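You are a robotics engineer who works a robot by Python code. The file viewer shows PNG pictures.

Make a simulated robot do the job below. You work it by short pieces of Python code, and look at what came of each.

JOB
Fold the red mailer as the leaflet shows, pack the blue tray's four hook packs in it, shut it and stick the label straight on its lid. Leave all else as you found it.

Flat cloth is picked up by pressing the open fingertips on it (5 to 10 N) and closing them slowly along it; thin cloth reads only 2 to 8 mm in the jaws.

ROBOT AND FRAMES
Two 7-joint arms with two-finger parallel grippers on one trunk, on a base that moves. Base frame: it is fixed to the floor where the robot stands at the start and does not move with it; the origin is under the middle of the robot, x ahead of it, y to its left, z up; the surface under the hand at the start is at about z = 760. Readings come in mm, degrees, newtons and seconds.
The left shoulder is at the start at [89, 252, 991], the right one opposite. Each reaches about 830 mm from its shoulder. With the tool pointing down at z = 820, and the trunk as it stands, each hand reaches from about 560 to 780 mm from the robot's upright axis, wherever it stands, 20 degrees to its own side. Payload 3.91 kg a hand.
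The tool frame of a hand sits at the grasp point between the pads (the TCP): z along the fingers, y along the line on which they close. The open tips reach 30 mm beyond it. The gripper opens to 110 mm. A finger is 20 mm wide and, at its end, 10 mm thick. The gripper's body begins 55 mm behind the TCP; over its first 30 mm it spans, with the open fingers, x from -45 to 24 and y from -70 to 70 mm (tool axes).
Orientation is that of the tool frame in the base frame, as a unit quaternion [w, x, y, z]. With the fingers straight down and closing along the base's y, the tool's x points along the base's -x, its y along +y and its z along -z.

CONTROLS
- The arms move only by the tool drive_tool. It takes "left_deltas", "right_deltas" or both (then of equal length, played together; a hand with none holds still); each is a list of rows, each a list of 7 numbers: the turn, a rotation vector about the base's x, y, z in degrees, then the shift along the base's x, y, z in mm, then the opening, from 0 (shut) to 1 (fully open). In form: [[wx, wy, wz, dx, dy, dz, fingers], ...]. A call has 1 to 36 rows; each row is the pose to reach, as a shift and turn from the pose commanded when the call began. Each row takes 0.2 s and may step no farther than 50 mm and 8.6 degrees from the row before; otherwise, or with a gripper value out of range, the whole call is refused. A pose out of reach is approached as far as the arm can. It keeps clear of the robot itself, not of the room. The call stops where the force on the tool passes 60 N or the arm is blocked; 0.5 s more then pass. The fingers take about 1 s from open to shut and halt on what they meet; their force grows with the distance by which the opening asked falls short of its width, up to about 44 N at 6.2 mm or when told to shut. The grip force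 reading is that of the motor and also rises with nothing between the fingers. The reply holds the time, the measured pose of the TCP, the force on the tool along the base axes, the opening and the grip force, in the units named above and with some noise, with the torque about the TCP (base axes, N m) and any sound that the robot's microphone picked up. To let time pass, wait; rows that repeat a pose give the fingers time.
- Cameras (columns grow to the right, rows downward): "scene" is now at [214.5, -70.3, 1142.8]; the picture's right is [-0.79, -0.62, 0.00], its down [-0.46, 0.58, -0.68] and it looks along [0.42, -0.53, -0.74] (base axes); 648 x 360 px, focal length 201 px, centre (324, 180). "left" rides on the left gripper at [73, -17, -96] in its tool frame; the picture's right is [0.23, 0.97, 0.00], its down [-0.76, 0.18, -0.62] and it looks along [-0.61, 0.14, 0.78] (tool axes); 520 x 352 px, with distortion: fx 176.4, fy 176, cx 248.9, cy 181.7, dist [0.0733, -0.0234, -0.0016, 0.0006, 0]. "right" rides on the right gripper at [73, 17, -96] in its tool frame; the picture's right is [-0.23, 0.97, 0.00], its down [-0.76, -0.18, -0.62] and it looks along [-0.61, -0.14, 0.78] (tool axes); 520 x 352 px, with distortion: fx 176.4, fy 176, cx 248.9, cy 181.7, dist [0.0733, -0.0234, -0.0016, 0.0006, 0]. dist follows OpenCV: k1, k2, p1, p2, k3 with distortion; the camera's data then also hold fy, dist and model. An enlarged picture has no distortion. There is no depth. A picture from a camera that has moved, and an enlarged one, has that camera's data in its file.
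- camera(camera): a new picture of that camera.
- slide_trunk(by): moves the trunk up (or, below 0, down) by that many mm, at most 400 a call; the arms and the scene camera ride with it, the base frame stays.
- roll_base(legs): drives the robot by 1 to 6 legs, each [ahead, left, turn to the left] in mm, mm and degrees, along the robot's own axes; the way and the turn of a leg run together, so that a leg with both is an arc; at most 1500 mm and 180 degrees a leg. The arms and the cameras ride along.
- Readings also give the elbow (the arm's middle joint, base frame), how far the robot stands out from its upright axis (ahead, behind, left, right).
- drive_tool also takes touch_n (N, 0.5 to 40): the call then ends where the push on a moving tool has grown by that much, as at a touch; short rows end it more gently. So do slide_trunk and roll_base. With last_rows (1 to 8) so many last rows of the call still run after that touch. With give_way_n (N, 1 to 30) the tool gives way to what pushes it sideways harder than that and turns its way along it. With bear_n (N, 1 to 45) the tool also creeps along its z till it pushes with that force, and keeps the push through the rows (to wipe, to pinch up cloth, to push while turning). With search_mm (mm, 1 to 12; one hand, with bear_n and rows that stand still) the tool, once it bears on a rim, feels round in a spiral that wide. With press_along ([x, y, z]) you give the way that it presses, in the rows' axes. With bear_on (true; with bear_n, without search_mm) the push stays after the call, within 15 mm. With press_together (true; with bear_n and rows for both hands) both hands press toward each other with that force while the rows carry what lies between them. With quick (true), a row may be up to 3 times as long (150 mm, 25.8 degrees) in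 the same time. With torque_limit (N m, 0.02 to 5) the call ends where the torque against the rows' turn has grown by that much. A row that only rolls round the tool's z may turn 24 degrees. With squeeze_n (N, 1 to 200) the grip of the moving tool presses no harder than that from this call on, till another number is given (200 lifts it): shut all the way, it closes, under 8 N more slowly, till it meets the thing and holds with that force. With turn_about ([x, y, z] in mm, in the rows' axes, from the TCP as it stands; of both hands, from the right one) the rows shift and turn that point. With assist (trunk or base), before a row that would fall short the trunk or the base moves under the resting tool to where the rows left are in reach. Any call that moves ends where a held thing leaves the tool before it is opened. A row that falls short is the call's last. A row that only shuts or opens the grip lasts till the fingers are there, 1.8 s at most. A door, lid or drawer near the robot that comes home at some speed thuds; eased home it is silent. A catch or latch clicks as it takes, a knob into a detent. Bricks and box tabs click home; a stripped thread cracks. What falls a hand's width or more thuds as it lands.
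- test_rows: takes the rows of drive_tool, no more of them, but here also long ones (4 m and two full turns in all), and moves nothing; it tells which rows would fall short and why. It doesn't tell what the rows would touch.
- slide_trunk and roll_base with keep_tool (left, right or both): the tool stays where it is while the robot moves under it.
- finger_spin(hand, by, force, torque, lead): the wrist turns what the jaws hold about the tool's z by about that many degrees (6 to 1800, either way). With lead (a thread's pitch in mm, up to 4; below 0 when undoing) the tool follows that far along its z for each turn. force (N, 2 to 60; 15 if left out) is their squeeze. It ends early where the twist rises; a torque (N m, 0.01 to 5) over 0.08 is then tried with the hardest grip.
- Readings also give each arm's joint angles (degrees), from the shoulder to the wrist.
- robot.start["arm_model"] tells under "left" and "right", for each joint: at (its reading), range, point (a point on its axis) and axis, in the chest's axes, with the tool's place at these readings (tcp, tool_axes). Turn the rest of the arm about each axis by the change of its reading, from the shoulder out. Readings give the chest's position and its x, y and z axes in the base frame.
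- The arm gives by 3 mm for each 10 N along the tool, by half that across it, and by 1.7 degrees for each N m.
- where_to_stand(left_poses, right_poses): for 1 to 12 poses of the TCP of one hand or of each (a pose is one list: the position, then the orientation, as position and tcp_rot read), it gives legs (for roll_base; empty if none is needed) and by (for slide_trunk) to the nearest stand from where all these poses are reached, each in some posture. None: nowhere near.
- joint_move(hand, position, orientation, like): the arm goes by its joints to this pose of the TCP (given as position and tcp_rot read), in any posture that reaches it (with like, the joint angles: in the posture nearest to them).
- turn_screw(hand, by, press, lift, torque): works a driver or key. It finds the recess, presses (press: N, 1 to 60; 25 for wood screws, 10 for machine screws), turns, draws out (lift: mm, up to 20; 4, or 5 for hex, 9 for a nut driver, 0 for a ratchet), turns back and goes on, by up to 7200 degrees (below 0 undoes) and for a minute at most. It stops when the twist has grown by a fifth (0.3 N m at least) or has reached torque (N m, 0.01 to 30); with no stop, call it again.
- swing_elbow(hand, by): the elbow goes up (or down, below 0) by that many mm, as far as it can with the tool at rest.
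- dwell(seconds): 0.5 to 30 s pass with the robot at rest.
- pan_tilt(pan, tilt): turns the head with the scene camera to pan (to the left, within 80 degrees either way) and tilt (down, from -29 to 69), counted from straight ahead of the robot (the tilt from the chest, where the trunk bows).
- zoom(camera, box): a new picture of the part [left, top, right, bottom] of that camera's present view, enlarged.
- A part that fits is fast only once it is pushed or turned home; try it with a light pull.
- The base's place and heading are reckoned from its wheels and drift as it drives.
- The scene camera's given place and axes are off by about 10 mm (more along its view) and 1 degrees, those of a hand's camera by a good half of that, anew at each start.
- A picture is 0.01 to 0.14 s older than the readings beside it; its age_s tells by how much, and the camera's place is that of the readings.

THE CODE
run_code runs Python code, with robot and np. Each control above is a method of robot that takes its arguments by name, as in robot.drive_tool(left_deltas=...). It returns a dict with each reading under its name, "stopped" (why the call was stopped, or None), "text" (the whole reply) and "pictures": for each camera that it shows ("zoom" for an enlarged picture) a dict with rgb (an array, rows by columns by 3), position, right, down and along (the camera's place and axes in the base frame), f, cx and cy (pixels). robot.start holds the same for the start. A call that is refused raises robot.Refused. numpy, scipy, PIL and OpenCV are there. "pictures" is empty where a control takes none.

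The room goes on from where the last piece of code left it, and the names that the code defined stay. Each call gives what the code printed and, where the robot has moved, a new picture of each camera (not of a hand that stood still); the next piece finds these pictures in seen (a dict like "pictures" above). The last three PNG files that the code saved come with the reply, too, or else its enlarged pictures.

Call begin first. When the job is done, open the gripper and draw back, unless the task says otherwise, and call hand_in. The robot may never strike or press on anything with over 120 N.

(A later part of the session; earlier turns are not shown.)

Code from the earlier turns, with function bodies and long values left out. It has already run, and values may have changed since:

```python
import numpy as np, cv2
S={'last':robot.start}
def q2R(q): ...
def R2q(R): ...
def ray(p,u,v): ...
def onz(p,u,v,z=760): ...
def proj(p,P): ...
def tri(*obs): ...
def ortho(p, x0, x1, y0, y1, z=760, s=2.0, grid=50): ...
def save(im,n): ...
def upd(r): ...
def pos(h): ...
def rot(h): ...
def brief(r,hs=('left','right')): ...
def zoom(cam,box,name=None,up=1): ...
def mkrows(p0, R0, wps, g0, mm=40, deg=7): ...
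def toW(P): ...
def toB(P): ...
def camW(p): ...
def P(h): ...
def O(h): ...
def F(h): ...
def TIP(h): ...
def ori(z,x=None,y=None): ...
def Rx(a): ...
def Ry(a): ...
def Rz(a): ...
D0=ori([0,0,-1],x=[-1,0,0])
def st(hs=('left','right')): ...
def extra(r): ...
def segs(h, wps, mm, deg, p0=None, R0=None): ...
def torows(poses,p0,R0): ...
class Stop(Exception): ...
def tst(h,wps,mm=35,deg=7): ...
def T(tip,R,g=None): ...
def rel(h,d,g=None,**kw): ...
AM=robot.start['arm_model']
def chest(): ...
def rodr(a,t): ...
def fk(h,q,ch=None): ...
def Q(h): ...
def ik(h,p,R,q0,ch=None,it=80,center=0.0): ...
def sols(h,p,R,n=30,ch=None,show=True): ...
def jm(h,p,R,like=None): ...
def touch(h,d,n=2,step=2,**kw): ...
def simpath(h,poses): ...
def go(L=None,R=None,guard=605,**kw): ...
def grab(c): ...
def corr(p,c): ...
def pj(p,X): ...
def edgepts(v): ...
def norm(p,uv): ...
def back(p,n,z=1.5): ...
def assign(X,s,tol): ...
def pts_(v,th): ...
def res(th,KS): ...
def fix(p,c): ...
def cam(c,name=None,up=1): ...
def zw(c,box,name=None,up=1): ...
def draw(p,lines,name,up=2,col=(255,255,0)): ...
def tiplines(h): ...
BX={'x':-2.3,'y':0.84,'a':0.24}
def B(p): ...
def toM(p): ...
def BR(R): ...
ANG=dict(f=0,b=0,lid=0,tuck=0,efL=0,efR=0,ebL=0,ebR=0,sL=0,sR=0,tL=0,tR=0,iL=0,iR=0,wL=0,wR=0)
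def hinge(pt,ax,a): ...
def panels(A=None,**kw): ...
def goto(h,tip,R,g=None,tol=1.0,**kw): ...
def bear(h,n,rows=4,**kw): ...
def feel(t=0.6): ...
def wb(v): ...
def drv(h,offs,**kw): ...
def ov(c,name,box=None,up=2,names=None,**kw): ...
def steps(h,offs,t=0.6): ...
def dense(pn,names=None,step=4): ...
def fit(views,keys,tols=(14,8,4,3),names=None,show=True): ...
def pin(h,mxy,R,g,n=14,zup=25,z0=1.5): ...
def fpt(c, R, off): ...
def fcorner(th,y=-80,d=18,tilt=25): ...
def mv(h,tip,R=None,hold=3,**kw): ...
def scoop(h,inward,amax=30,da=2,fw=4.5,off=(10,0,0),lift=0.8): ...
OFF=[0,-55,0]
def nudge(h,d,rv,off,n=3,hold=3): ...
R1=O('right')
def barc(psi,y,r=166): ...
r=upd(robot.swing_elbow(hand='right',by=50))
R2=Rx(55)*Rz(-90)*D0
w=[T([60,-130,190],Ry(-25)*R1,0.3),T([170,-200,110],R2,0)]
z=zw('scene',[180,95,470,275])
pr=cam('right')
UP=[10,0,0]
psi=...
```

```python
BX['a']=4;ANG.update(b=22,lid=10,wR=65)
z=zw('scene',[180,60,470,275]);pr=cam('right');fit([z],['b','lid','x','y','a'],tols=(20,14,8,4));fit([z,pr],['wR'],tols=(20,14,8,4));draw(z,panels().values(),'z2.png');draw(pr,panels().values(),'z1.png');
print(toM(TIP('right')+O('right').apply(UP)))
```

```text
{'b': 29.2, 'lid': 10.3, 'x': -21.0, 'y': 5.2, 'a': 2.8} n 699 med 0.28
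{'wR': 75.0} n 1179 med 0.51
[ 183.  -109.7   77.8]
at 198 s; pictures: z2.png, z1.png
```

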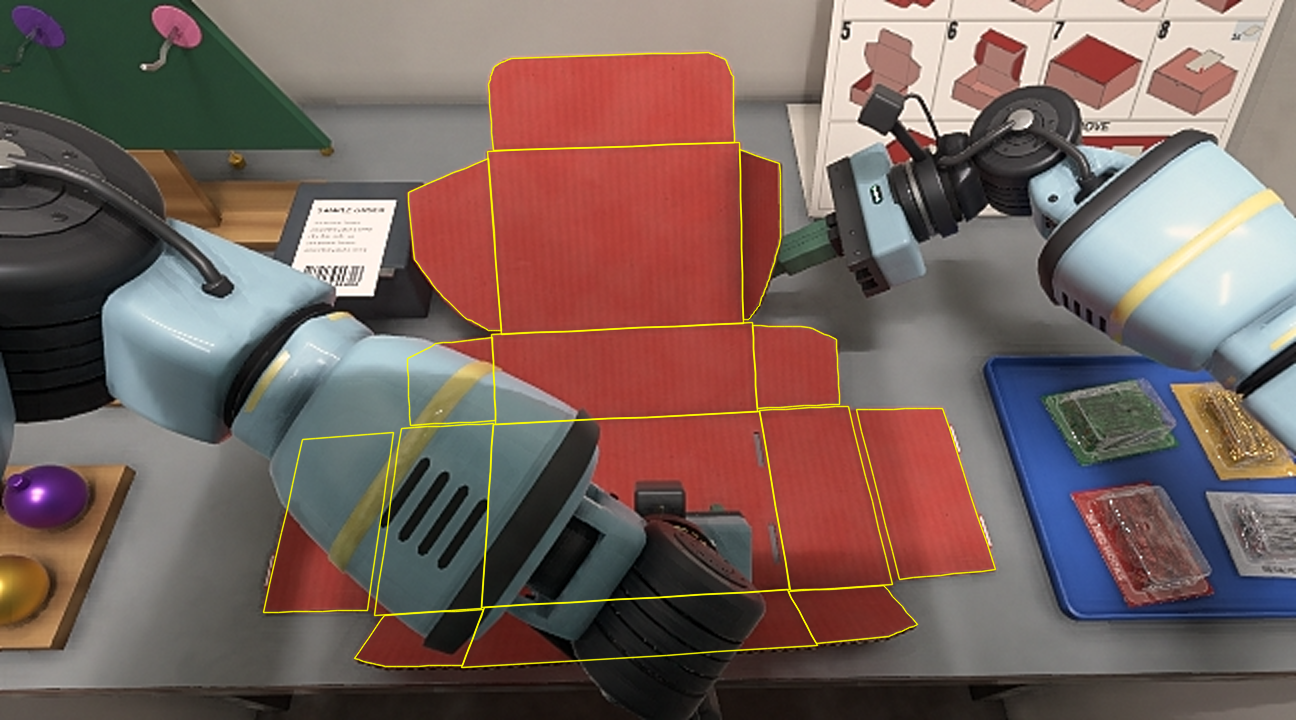

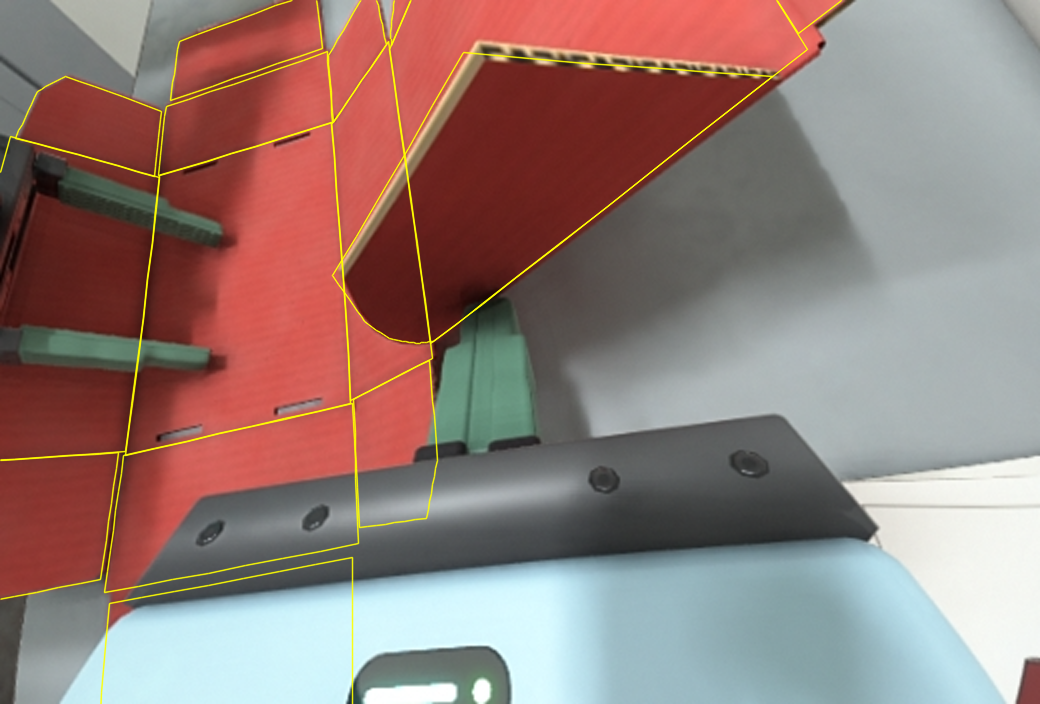

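```python
c0=toM(TIP('right')+O('right').apply(UP));r0=np.hypot(c0[0]-79,c0[2]);p0=np.degrees(np.arctan2(c0[2],c0[0]-79));print(r0,p0)
offs=[barc(a,c0[1],r0-(a-p0)*0.03)-barc(p0,c0[1],r0) for a in np.linspace(p0,85,18)]
drv('right',offs,bear_n=6,press_along=Rz(BX['a']).apply([0,1,0]));feel()
ANG.update(b=76,lid=10)
z=zw('scene',[180,20,470,275]);pr=cam('right');fit([z],['b','lid','x','y','a'],tols=(20,14,8,4));draw(z,panels().values(),'z2.png');
```

```text
129.9041287282012 36.80440027216191
t=202.0 stopped=None
 R tcp=[  72.  -130.9  134. ] tip=[  71.9 -106.3  116.7] z=[-0.    0.82 -0.58] x=[-0.01  0.58  0.82] F=[ 2.4 -6.9 -4.3] w=0.0 gf=32.7 elb=[-173. -471.  237.] out=[566.0, 291.0, 321.0, 557.0]
FL [-4.   6.7 25. ] FR [ 2.2 -5.5 -4. ]
{'b': 81.1, 'lid': 7.4, 'x': -20.9, 'y': 5.4, 'a': 2.8} n 691 med 0.38
at 203 s; pictures: scene, right, z2.png
```

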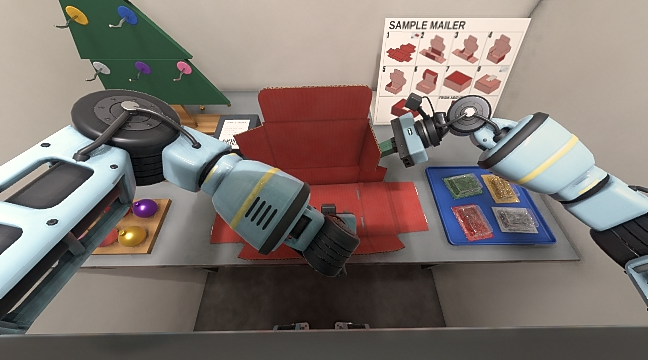

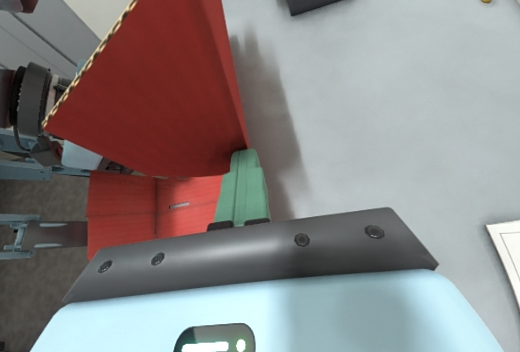

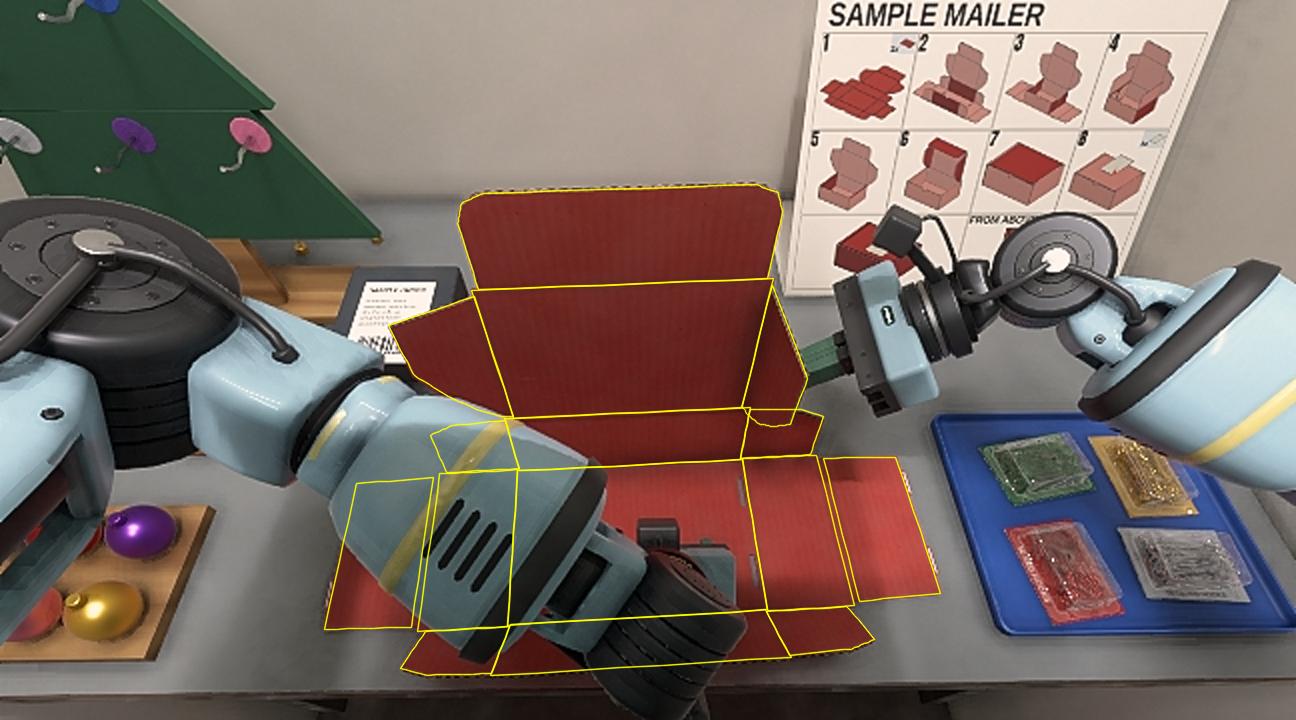

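```python
def selfmotion(h,p=None,R=None,q0=None,n=10,stp=8):
    p=P(h) if p is None else p;R=O(h) if R is None else R;q0=Q(h) if q0 is None else q0
    rg=np.array(AM[h]['range'])
    for sg in(1,-1):
        q=q0.copy();prev=None
        for i in range(n):
            t,Rm,pts,ax=fk(h,q);J=np.vstack([np.cross(ax,t-pts).T/300,ax.T]);v=np.linalg.svd(J)[2][-1]
            if prev is None: v=v*sg*np.sign(v[2])
            elif v@prev<0: v=-v
            prev=v;q,e,m,el=ik(h,p,R,q+v*stp)
            if i%2: print(sg,np.round(q),round(m),np.round(el))
            if m<1: break
selfmotion('left')
```

```text
1 [ 100.    7. -111.  115. -146.   92.  -63.] 18 [-60. 267. 273.]
1 [  91.    9. -104.  115. -152.   97.  -71.] 12 [-78. 281. 232.]
1 [  83.   11.  -96.  115. -158.  101.  -79.] 6 [-101.  289.  193.]
1 [  76.   11.  -90.  115. -164.  103.  -86.] 0 [-124.  291.  164.]
-1 [ 116.   -2. -125.  115. -136.   80.  -47.] 21 [-45. 220. 359.]
-1 [ 124.   -8. -131.  115. -132.   72.  -40.] 15 [-50. 187. 400.]
-1 [ 131.  -15. -137.  115. -129.   64.  -33.] 8 [-64. 151. 435.]
-1 [ 137.  -22. -142.  115. -126.   56.  -25.] 1 [-87. 113. 464.]
at 203 s; pictures: none, as the robot has not moved
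```

```python
c0=toM(TIP('right')+O('right').apply(UP));r0=np.hypot(c0[0]-79,c0[2]);p0=np.degrees(np.arctan2(c0[2],c0[0]-79));print(r0,p0)
offs=[barc(a,c0[1],r0)-barc(p0,c0[1],r0) for a in np.linspace(p0,48,10)]
drv('right',offs,bear_n=4,press_along=Rz(BX['a']).apply([0,1,0]))
rel('right',[0,-50,0],mm=8,quiet=True)
r=upd(robot.swing_elbow(hand='left',by=-95));extra(r)
bear('left',26,rows=5,bear_on=True,press_along=[0,0,-1])
ANG.update(b=44,lid=-3,wR=45)
z=zw('scene',[180,20,470,275]);pr=cam('right');fit([z,pr],['b','lid','x','y','a','wR'],tols=(20,14,8,4));draw(z,panels().values(),'z2.png');
```

```text
125.1941911553389 86.21491163349664
t=205.0 stopped=None
 R tcp=[ 148.4 -129.4  105.4] tip=[ 148.3 -104.8   88.3] z=[-0.01  0.82 -0.57] x=[-0.    0.57  0.82] F=[ 2.  -4.4  1.4] w=0.0 gf=33.2 elb=[-130. -415.  227.] out=[642.0, 291.0, 321.0, 500.0]
t=209.2 stopped=None
 L tcp=[-52.4 -14.1  33.8] tip=[-35.8 -14.2   8.8] z=[ 0.55 -0.   -0.83] x=[-0.83  0.   -0.55] F=[-2.6  6.8 26. ] w=87.2 gf=0.1 elb=[-82. 282. 223.] out=[642.0, 291.0, 347.0, 516.0]
{'b': 43.7, 'lid': 2.1, 'x': -21.1, 'y': 5.2, 'a': 2.9, 'wR': 54.1} n 1048 med 0.48
at 209 s; pictures: scene, right, z2.png
```

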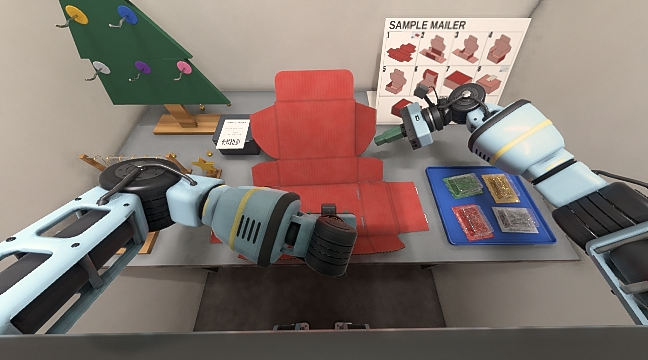

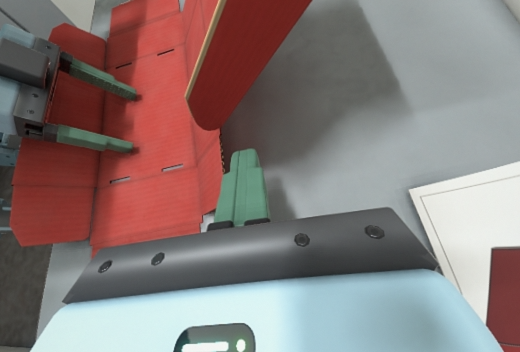

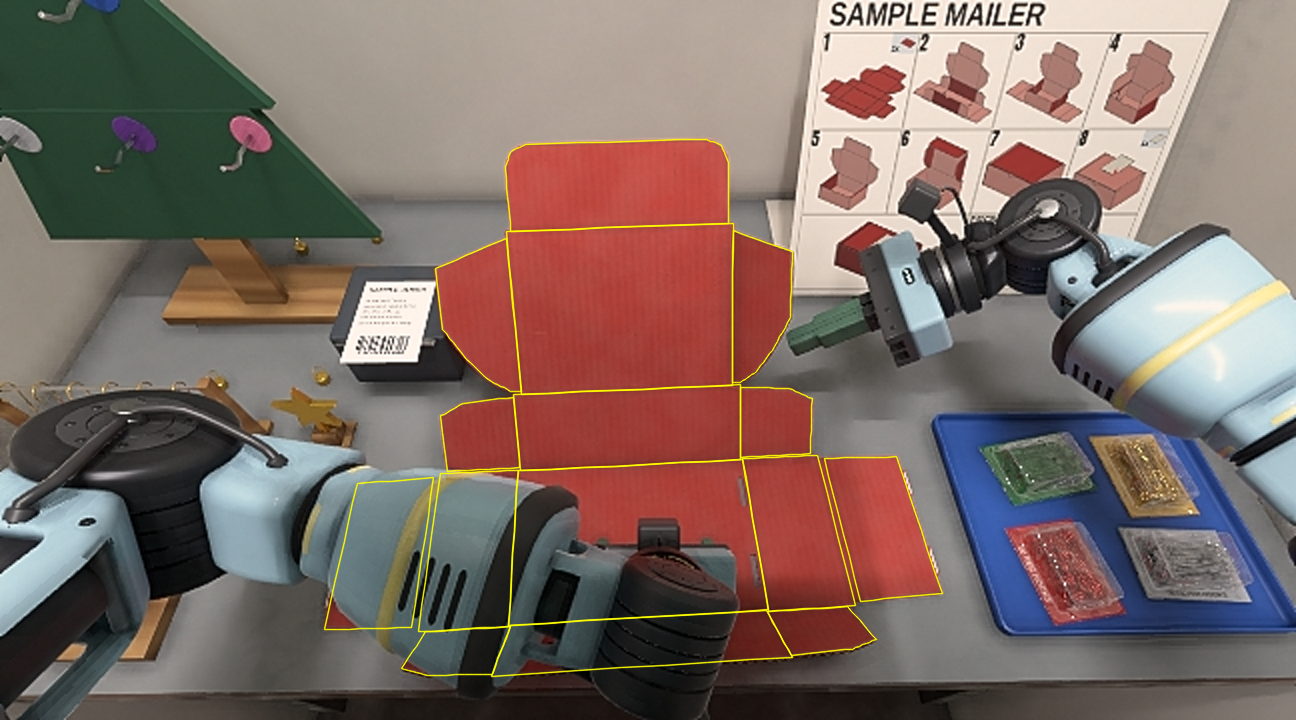

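```python
R2=BR(Rx(55)*Rz(-90)*D0)
go(R=[T(barc(24,-160,118),R2,0),T(barc(24,-92,112),R2,0)],mm=15)
for psi in(38,52,66,80,94,106,114,121):
    print(psi,end=' ');mv('right',barc(psi,-92,110),R2)
    el=toW(S['last']['right_elbow'])
    if np.linalg.norm(F('right'))>9 or el[2]<160 or S['last']['stands out'][3]>600: break
st()
ANG.update(b=psi+3,lid=3)
z=zw('scene',[180,60,470,275]);pr=cam('right');fit([z,pr],['b','lid'],tols=(14,8,4));draw(z,panels().values(),'z2.png');draw(pr,panels().values(),'z1.png');
```

```text
t=211.5 stopped=None
 R tcp=[ 166.9 -103.8   63.4] tip=[165.8 -79.3  46.1] z=[-0.04  0.82 -0.58] x=[-0.03  0.58  0.82] F=[ 0.2 -0.2  1. ] w=0.0 gf=32.7 elb=[-109. -369.  215.] out=[665.0, 291.0, 347.0, 453.0]
38 tip [148.7 -77.3  69.2] F [-0.2 -0.2 -0.9] other [-3.   6.7 26.6] None
52 tip [127.4 -79.9  86.8] F [ 0.5 -0.7 -0.1] other [-3.2  6.7 26. ] None
66 tip [106.2 -80.1  99.2] F [ 0.8 -1.7 -1.1] other [-3.2  6.7 26.3] None
80 tip [ 83.9 -80.2 108.8] F [ 1.1 -0.7 -0.3] other [-2.9  6.3 26. ] None
94 tip [ 54.1 -83.5 108. ] F [ 2.   0.5 -0.7] other [-3.2  6.4 26.7] None
106 tip [ 33.5 -85.4 104.8] F [ 1.7  0.5 -0.2] other [-3.5  5.9 26.1] None
114 tip [ 18.4 -85.7 101.5] F [ 7.1 -0.  -1.1] other [-3.4  6.5 27.1] None
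121 tip [  5.9 -87.4  97.2] F [10.4 -1.4  1.3] other [-4.9  4.7 25.8] None
t=222.7 stopped=None
 L tcp=[-55.5 -14.4  33.2] tip=[-39.  -14.6   8.2] z=[ 0.55 -0.01 -0.83] x=[-0.83  0.01 -0.55] F=[-5.6  5.  24.4] w=87.8 gf=0.0 elb=[-82. 282. 223.]
 R tcp=[   6.7 -111.9  114.4] tip=[  5.9 -87.4  97.2] z=[-0.03  0.82 -0.57] x=[-0.03  0.57  0.82] F=[10.2 -1.1  2. ] w=0.0 gf=33.1 elb=[-199. -490.  228.] out=[506.0, 291.0, 347.0, 571.0]
{'b': 117.3, 'lid': 12.6} n 422 med 2.12
at 223 s; pictures: scene, right, z2.png, z1.png
```

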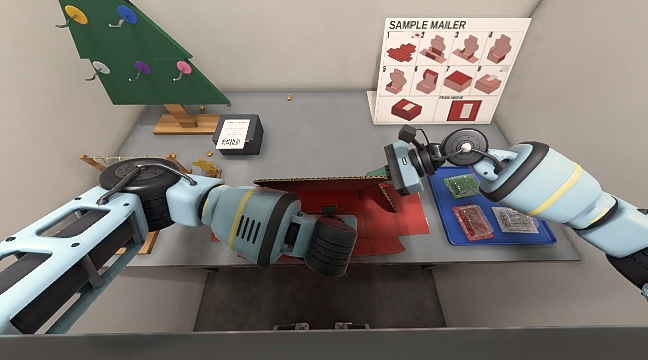

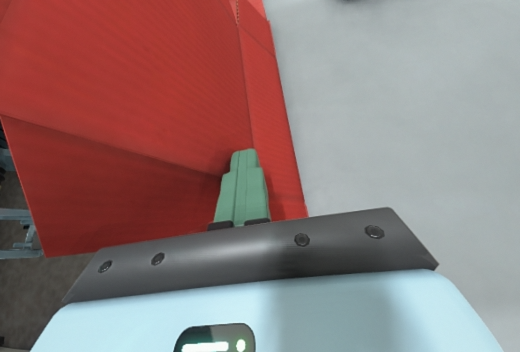

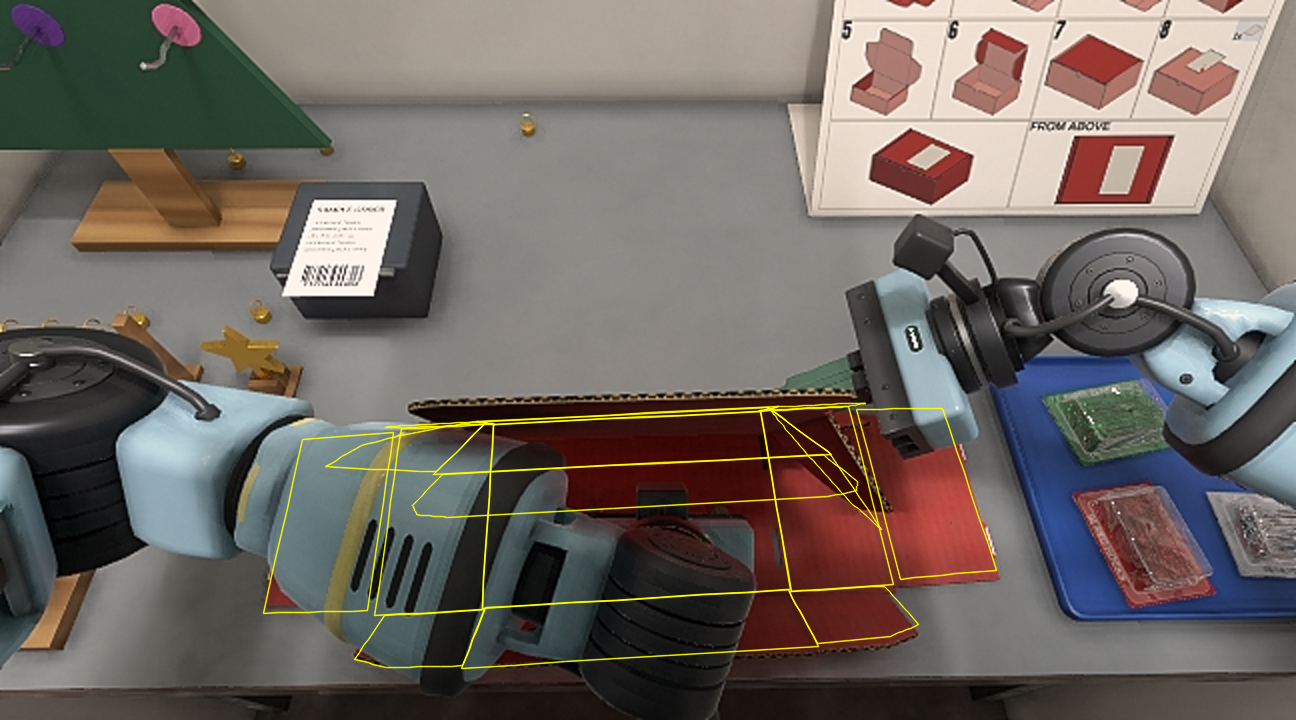

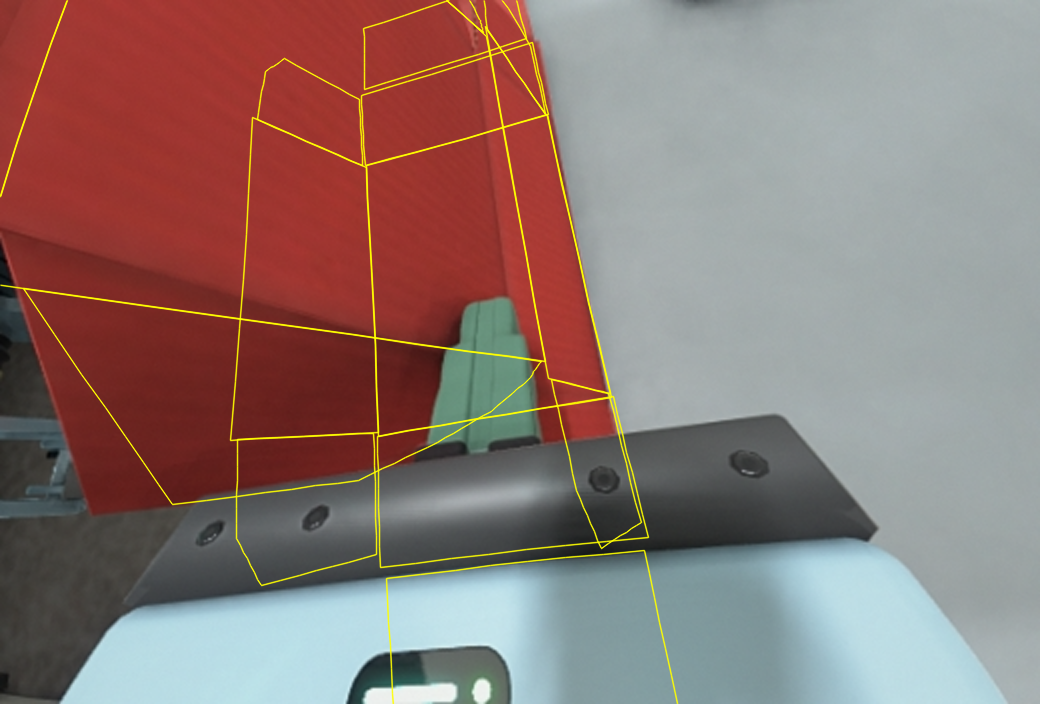

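```python
go(R=[T(barc(a,-92,112),R2,0) for a in(110,100,90,80,72)]+[T(barc(72,-190,125),R2,0)],mm=10)
ANG.update(b=92,lid=0)
z=zw('scene',[180,30,470,275]);pr=cam('right');fit([z,pr],['b','lid','tuck','wR','x','y','a'],tols=(25,14,8,4));draw(z,panels().values(),'z2.png');draw(pr,panels().values(),'z1.png');
```

```text
t=227.4 stopped=None
 R tcp=[ 107.9 -198.9  134.6] tip=[ 106.2 -174.4  117.4] z=[-0.06  0.82 -0.57] x=[-0.03  0.57  0.82] F=[-0.4  0.  -0.2] w=0.0 gf=33.4 elb=[-167. -474.  247.] out=[606.0, 291.0, 347.0, 555.0]
{'b': 88.4, 'lid': -0.2, 'tuck': -0.0, 'wR': 55.8, 'x': -22.0, 'y': 3.7, 'a': 1.6} n 802 med 0.35
at 227 s; pictures: scene, right, z2.png, z1.png
```

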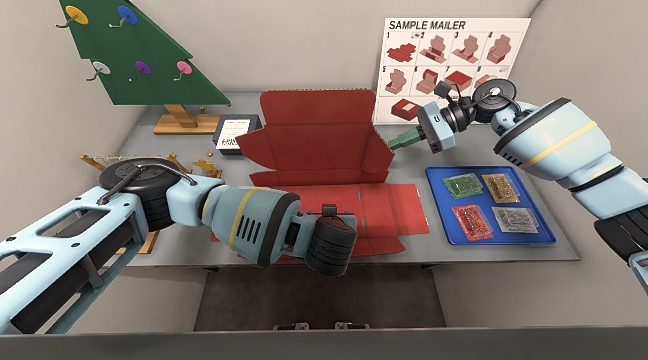

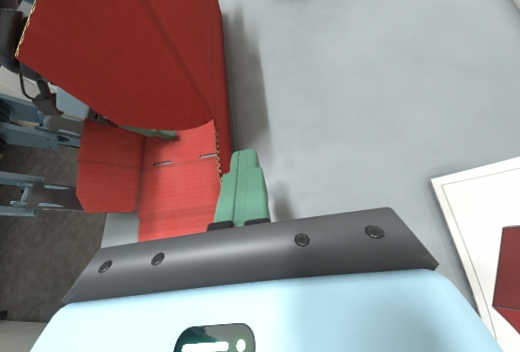

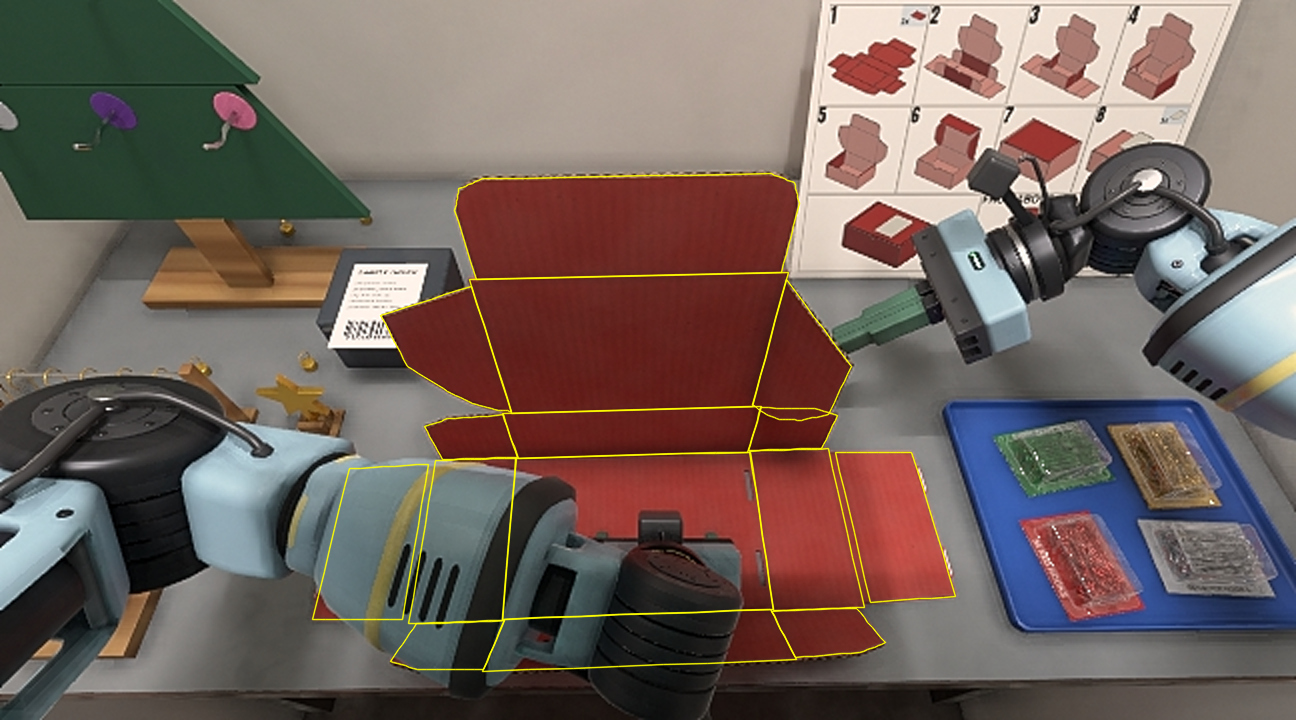

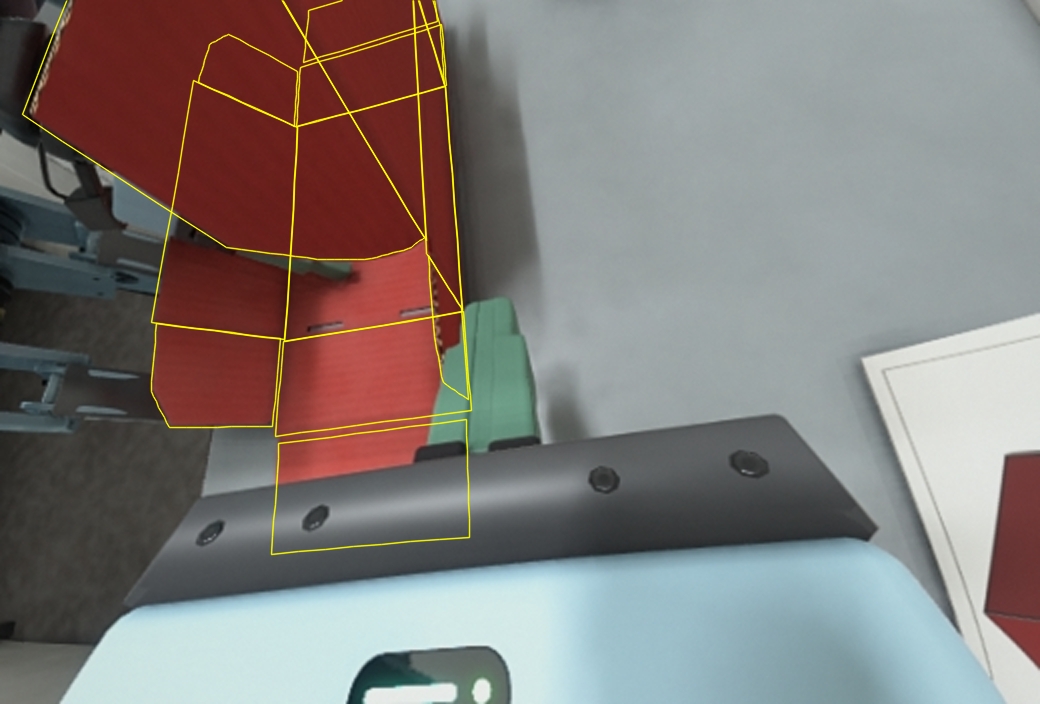

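```python
go(L=[T(B([-5,10,40]),BR(Ry(-20)*D0),0.8),T(B([12,40,30]),BR(Ry(-4)*D0),0.8)],mm=15)
pin('left',[12,40],BR(Ry(-4)*D0),0.8,n=26,zup=20,z0=2.5)
RF=BR(Ry(-10)*Rx(12)*D0)
w=[T([40,-230,150],R2,0),T([-60,-190,150],Rx(25)*Rz(-45)*D0,0),T(B([-158,-75,120]),RF,0),T(fpt(fcorner(48,-75,16,10),RF,[-10,0,0])+[-12,0,0],RF,0)]
if tst('right',w):
    go(R=w)
```

```text
t=229.9 stopped=None
 L tcp=[-10.1  43.   48.2] tip=[-8.3 42.8 18.3] z=[ 0.06 -0.   -1.  ] x=[-1.   -0.03 -0.06] F=[ 0.4 -0.6  0.5] w=87.8 gf=0.1 elb=[-76. 348. 260.] out=[608.0, 290.0, 397.0, 555.0]
  >> stopped in row 6 (left hand): the force on the tool changed by as much as was asked; the commanded pose now lies on the row's line, as far along as the tool got
t=232.4 stopped=stopped in row 6 (left hand): the force on the tool changed by as much as was asked; the commanded pose now lies on the row's line, as far along as the tool got
 L tcp=[-12.2  44.   32. ] tip=[-10.1  44.1   2.1] z=[ 0.07  0.   -1.  ] x=[-1.   -0.02 -0.07] F=[0.2 0.6 0.8] w=87.8 gf=0.1 elb=[-77. 346. 260.] out=[608.0, 290.0, 398.0, 555.0]
t=233.7 stopped=None
 L tcp=[-12.1  43.9  31.6] tip=[-10.   44.    1.7] z=[ 0.07  0.   -1.  ] x=[-1.   -0.02 -0.07] F=[-1.8  6.4 26.2] w=87.1 gf=0.0 elb=[-80. 344. 256.] out=[607.0, 291.0, 397.0, 555.0]
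right right hand would fall short: row 15, 16, 17, 18, 19, 20, 21, 22 (row 15: joint 4 at its end (1 is at the shoulder); short by 8.0 mm and 2.0 degrees; the last pose is in reach with the trunk moved by 50.0 mm; with assist the robot looks for a place from which the rows are in reach)
at 234 s; pictures: scene, left
```

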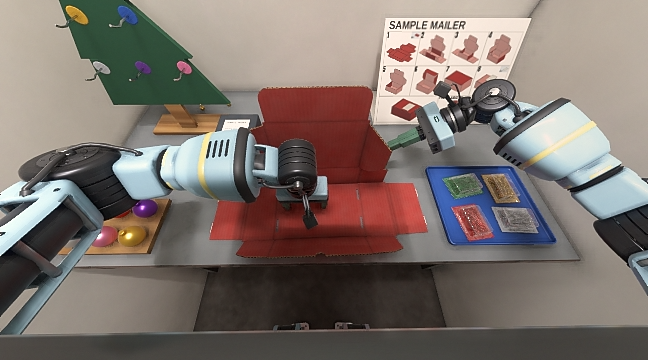

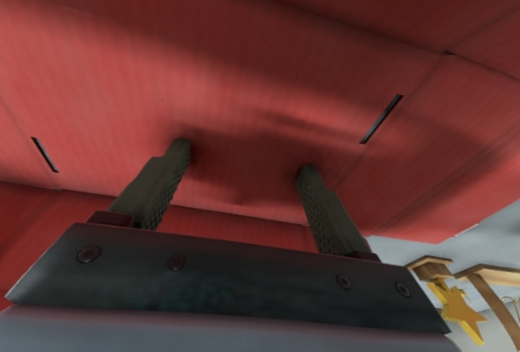

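```python
go(L=[T([-20,44,40],Ry(-4)*D0,0.8),T([-20,90,150],D0,0.8)],R=[T([60,-230,140],R2,0),T([-20,-200,150],Rx(15)*Rz(-40)*D0,0)],mm=25)
r=upd(robot.roll_base(legs=[[-60,0,0]]));extra(r);st()
z=zw('scene',[180,30,470,255]);fit([z],['b','f','x','y','a'],tols=(10,6,4));draw(z,panels().values(),'z2.png');
```

```text
t=236.7 stopped=None
 L tcp=[-19.9  91.3 172.1] tip=[-19.8  91.4 142.1] z=[ 0.  0. -1.] x=[-1.   -0.01 -0.  ] F=[ 0.1 -0.1  0.1] w=87.5 gf=0.0 elb=[-75. 392. 327.]
 R tcp=[ -18.9 -207.9  179.6] tip=[ -18.9 -200.2  150.6] z=[-0.    0.26 -0.97] x=[-0.77  0.62  0.17] F=[ 0.9 -0.3  0.3] w=0.0 gf=33.1 elb=[-182. -508.  300.] out=[473.0, 290.0, 452.0, 588.0]
t=238.0 stopped=None
 L tcp=[-81.4  89.7 172.6] tip=[-81.4  89.7 142.6] z=[ 0.  0. -1.] x=[-1. -0. -0.] F=[ 0.9  0.  -0.3] w=87.5 gf=0.1 elb=[-135.  393.  324.]
 R tcp=[ -80.8 -209.7  180.1] tip=[ -80.7 -201.9  151.1] z=[ 0.    0.26 -0.97] x=[-0.76  0.62  0.16] F=[-0.9  0.7  0. ] w=0.0 gf=33.4 elb=[-243. -510.  299.] out=[471.0, 291.0, 452.0, 589.0]
{'b': 87.4, 'f': 48.0, 'x': -20.6, 'y': 8.9, 'a': 1.7} n 657 med 0.28
at 238 s; pictures: scene, right, left, z2.png
```

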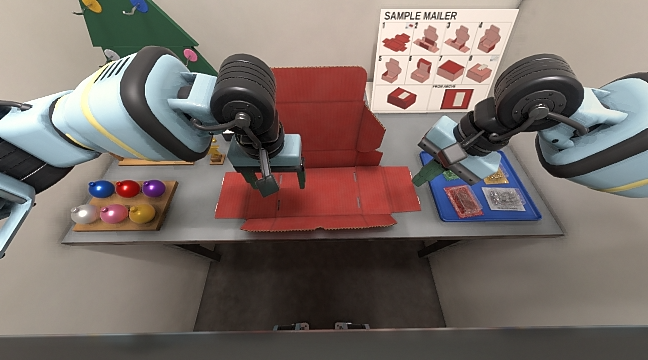

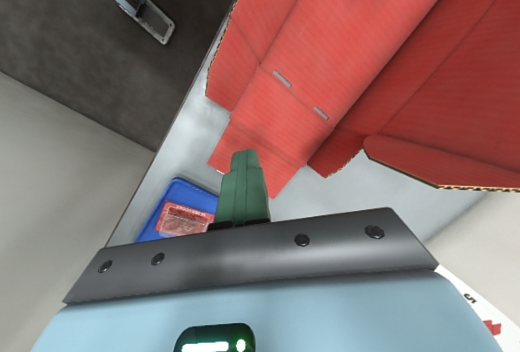

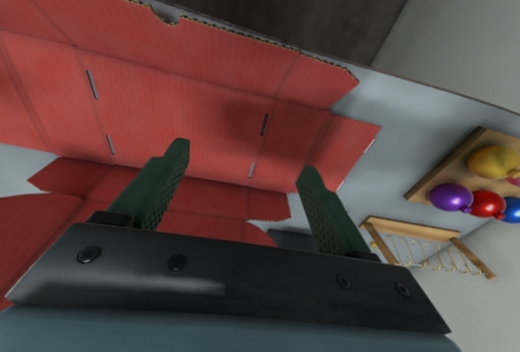

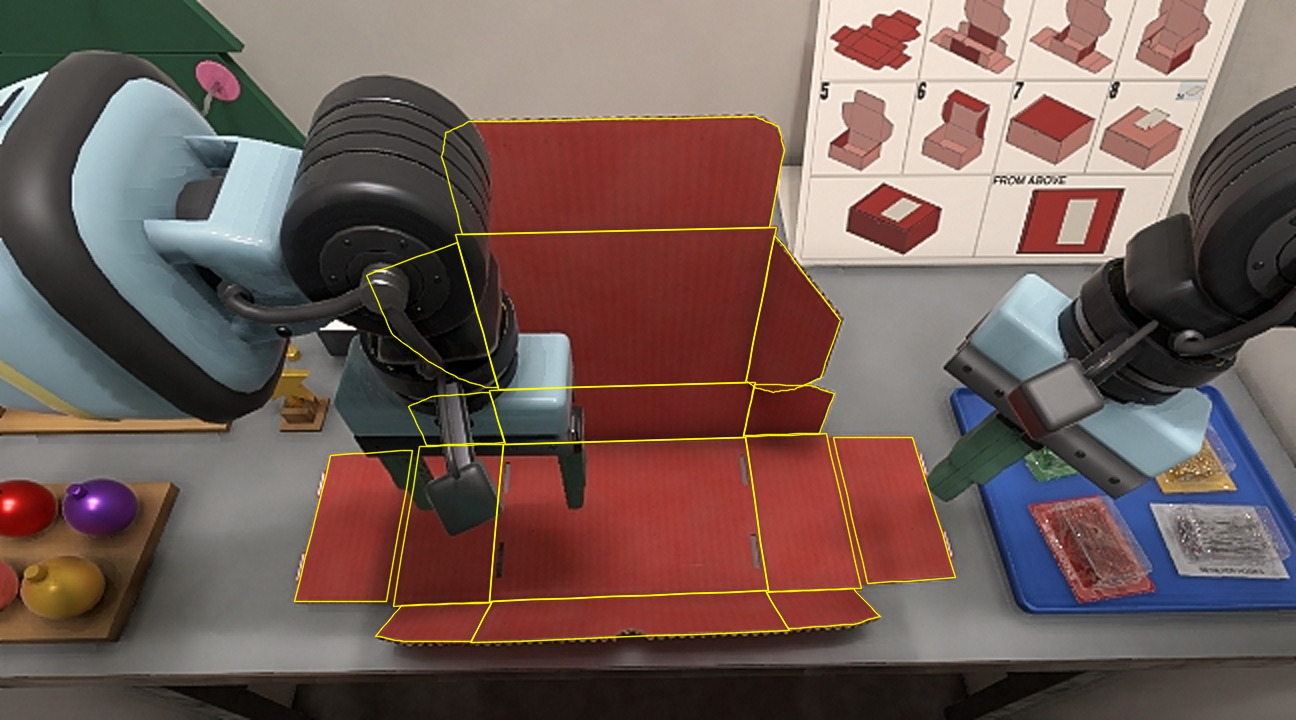

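```python
go(L=[T(B([10,40,110]),BR(Ry(-4)*D0),0.8)],quiet=True)
pin('left',[12,40],BR(Ry(-4)*D0),0.8,n=26,zup=20,z0=2.5)
RF=BR(Ry(-10)*Rx(12)*D0)
w=[T(B([-158,-75,120]),RF,0),T(fpt(fcorner(48,-75,16,10),RF,[-10,0,0])+[-12,0,0],RF,0)]
if tst('right',w):
    go(R=w)
    for a in(50,62,76,90,104,115,123):
        print(a,end=' ');mv('right',fpt(fcorner(a,-75,16,10),RF,[-10,0,0]),RF)
        if np.linalg.norm(F('right'))>12: break
    ANG['f']=a;z=zw('scene',[180,30,470,255]);pr=cam('right');fit([z,pr],['x','y','a'],tols=(8,4));draw(pr,panels().values(),'z1.png');
```

```text
>> stopped in row 4 (left hand): the force on the tool changed by as much as was asked; the commanded pose now lies on the row's line, as far along as the tool got
t=241.5 stopped=stopped in row 4 (left hand): the force on the tool changed by as much as was asked; the commanded pose now lies on the row's line, as far along as the tool got
 L tcp=[-11.5  49.2  33.9] tip=[-9.5 49.3  4. ] z=[ 0.07  0.   -1.  ] x=[-1.   -0.02 -0.07] F=[-0.1  0.1  1.1] w=87.5 gf=0.3 elb=[-129.  336.  264.] out=[528.0, 290.0, 391.0, 589.0]
t=242.6 stopped=None
 L tcp=[-11.4  49.1  33.5] tip=[-9.4 49.1  3.6] z=[ 0.07  0.   -1.  ] x=[-1.   -0.02 -0.07] F=[-3.5  5.5 25. ] w=87.3 gf=0.0 elb=[-132.  334.  267.] out=[528.0, 291.0, 390.0, 588.0]
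right every row is in reach
t=245.1 stopped=None
 R tcp=[-175.2  -76.8   72.8] tip=[-170.4  -70.5   43.9] z=[ 0.16  0.21 -0.96] x=[-0.98 -0.03 -0.17] F=[ 0.4  0.4 -0.1] w=0.0 gf=32.7 elb=[-196. -424.  221.] out=[528.0, 291.0, 391.0, 491.0]
50 tip [-155.5  -70.8   42.4] F [-0.7  0.   0.2] other [-3.   4.7 24.5] None
62 tip [-142.4  -70.9   53.6] F [-1.7 -0.3 -0.7] other [-3.1  5.1 24.5] None
76 tip [-124.4  -67.4   58.8] F [-2.5 -0.7  0. ] other [-3.1  4.8 24.5] None
90 tip [-107.3  -67.9   63.5] F [-3.5  0.3  0.1] other [-2.7  4.5 26. ] None
104 tip [-92.7 -68.4  62.1] F [-3.4 -0.3  0.5] other [-2.9  4.7 26.6] None
115 tip [-81.8 -67.9  57. ] F [-3.1 -0.6  2.3] other [-2.7  5.  26.1] None
123 tip [-74.1 -68.3  52.9] F [-3.2  0.9  2.2] other [-2.9  4.  26.4] None
{'x': -20.1, 'y': 7.9, 'a': 2.0} n 1343 med 0.47
at 254 s; pictures: scene, right, left, z1.png
```

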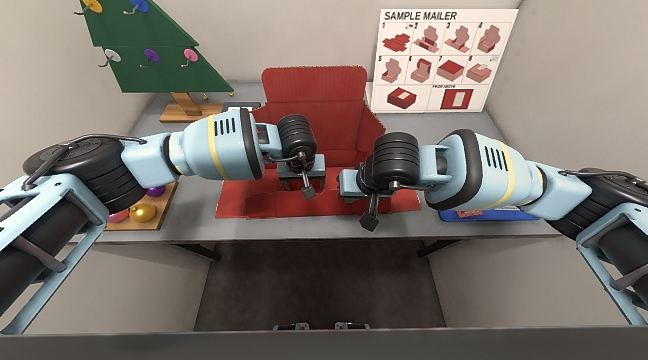

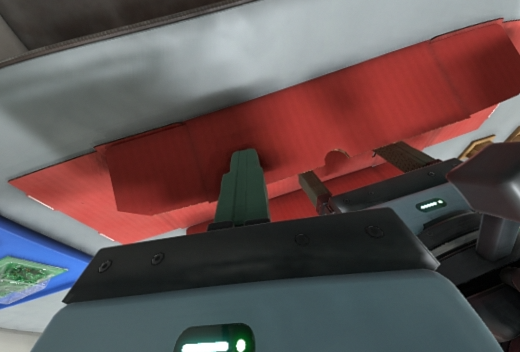

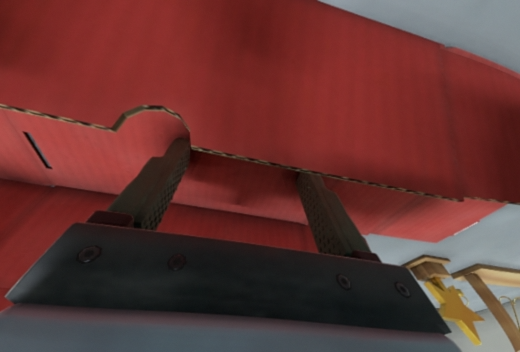

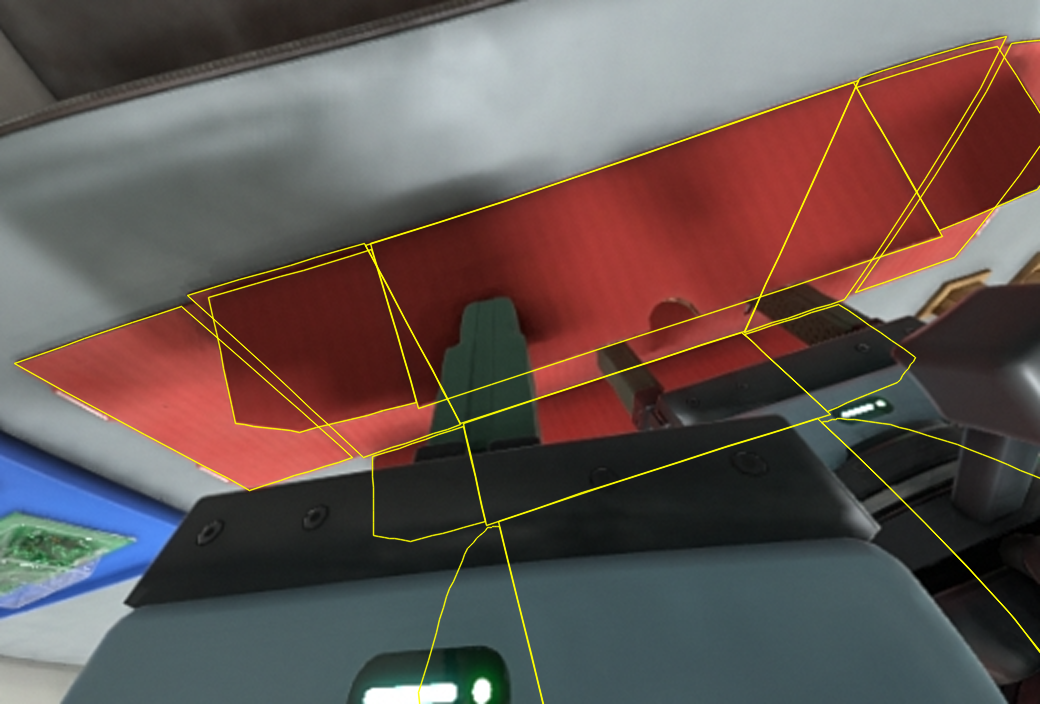

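```python
go(R=[T(fpt(fcorner(a,-75,16,10),RF,[-10,0,0]),RF,0) for a in(112,100,88,76)]+[T(B([-150,-75,100]),RF,0)],mm=10)
ANG['f']=88;z=zw('scene',[180,30,470,255]);pr=cam('right');pl=cam('left');fit([z,pr],['f','b'],tols=(8,4));draw(pr,panels().values(),'z1.png');draw(z,panels().values(),'z2.png');draw(pl,panels().values(),'z3.png');
```

```text
t=256.8 stopped=None
 R tcp=[-169.7  -77.2  127.1] tip=[-164.9  -70.9   98.2] z=[ 0.16  0.21 -0.96] x=[-0.98 -0.03 -0.17] F=[ 0.  -0.2 -0.2] w=0.0 gf=32.7 elb=[-180. -420.  250.] out=[528.0, 291.0, 390.0, 492.0]
{'f': 82.6, 'b': 87.3} n 1140 med 0.62
at 257 s; pictures: scene, right, z1.png, z2.png, z3.png
```

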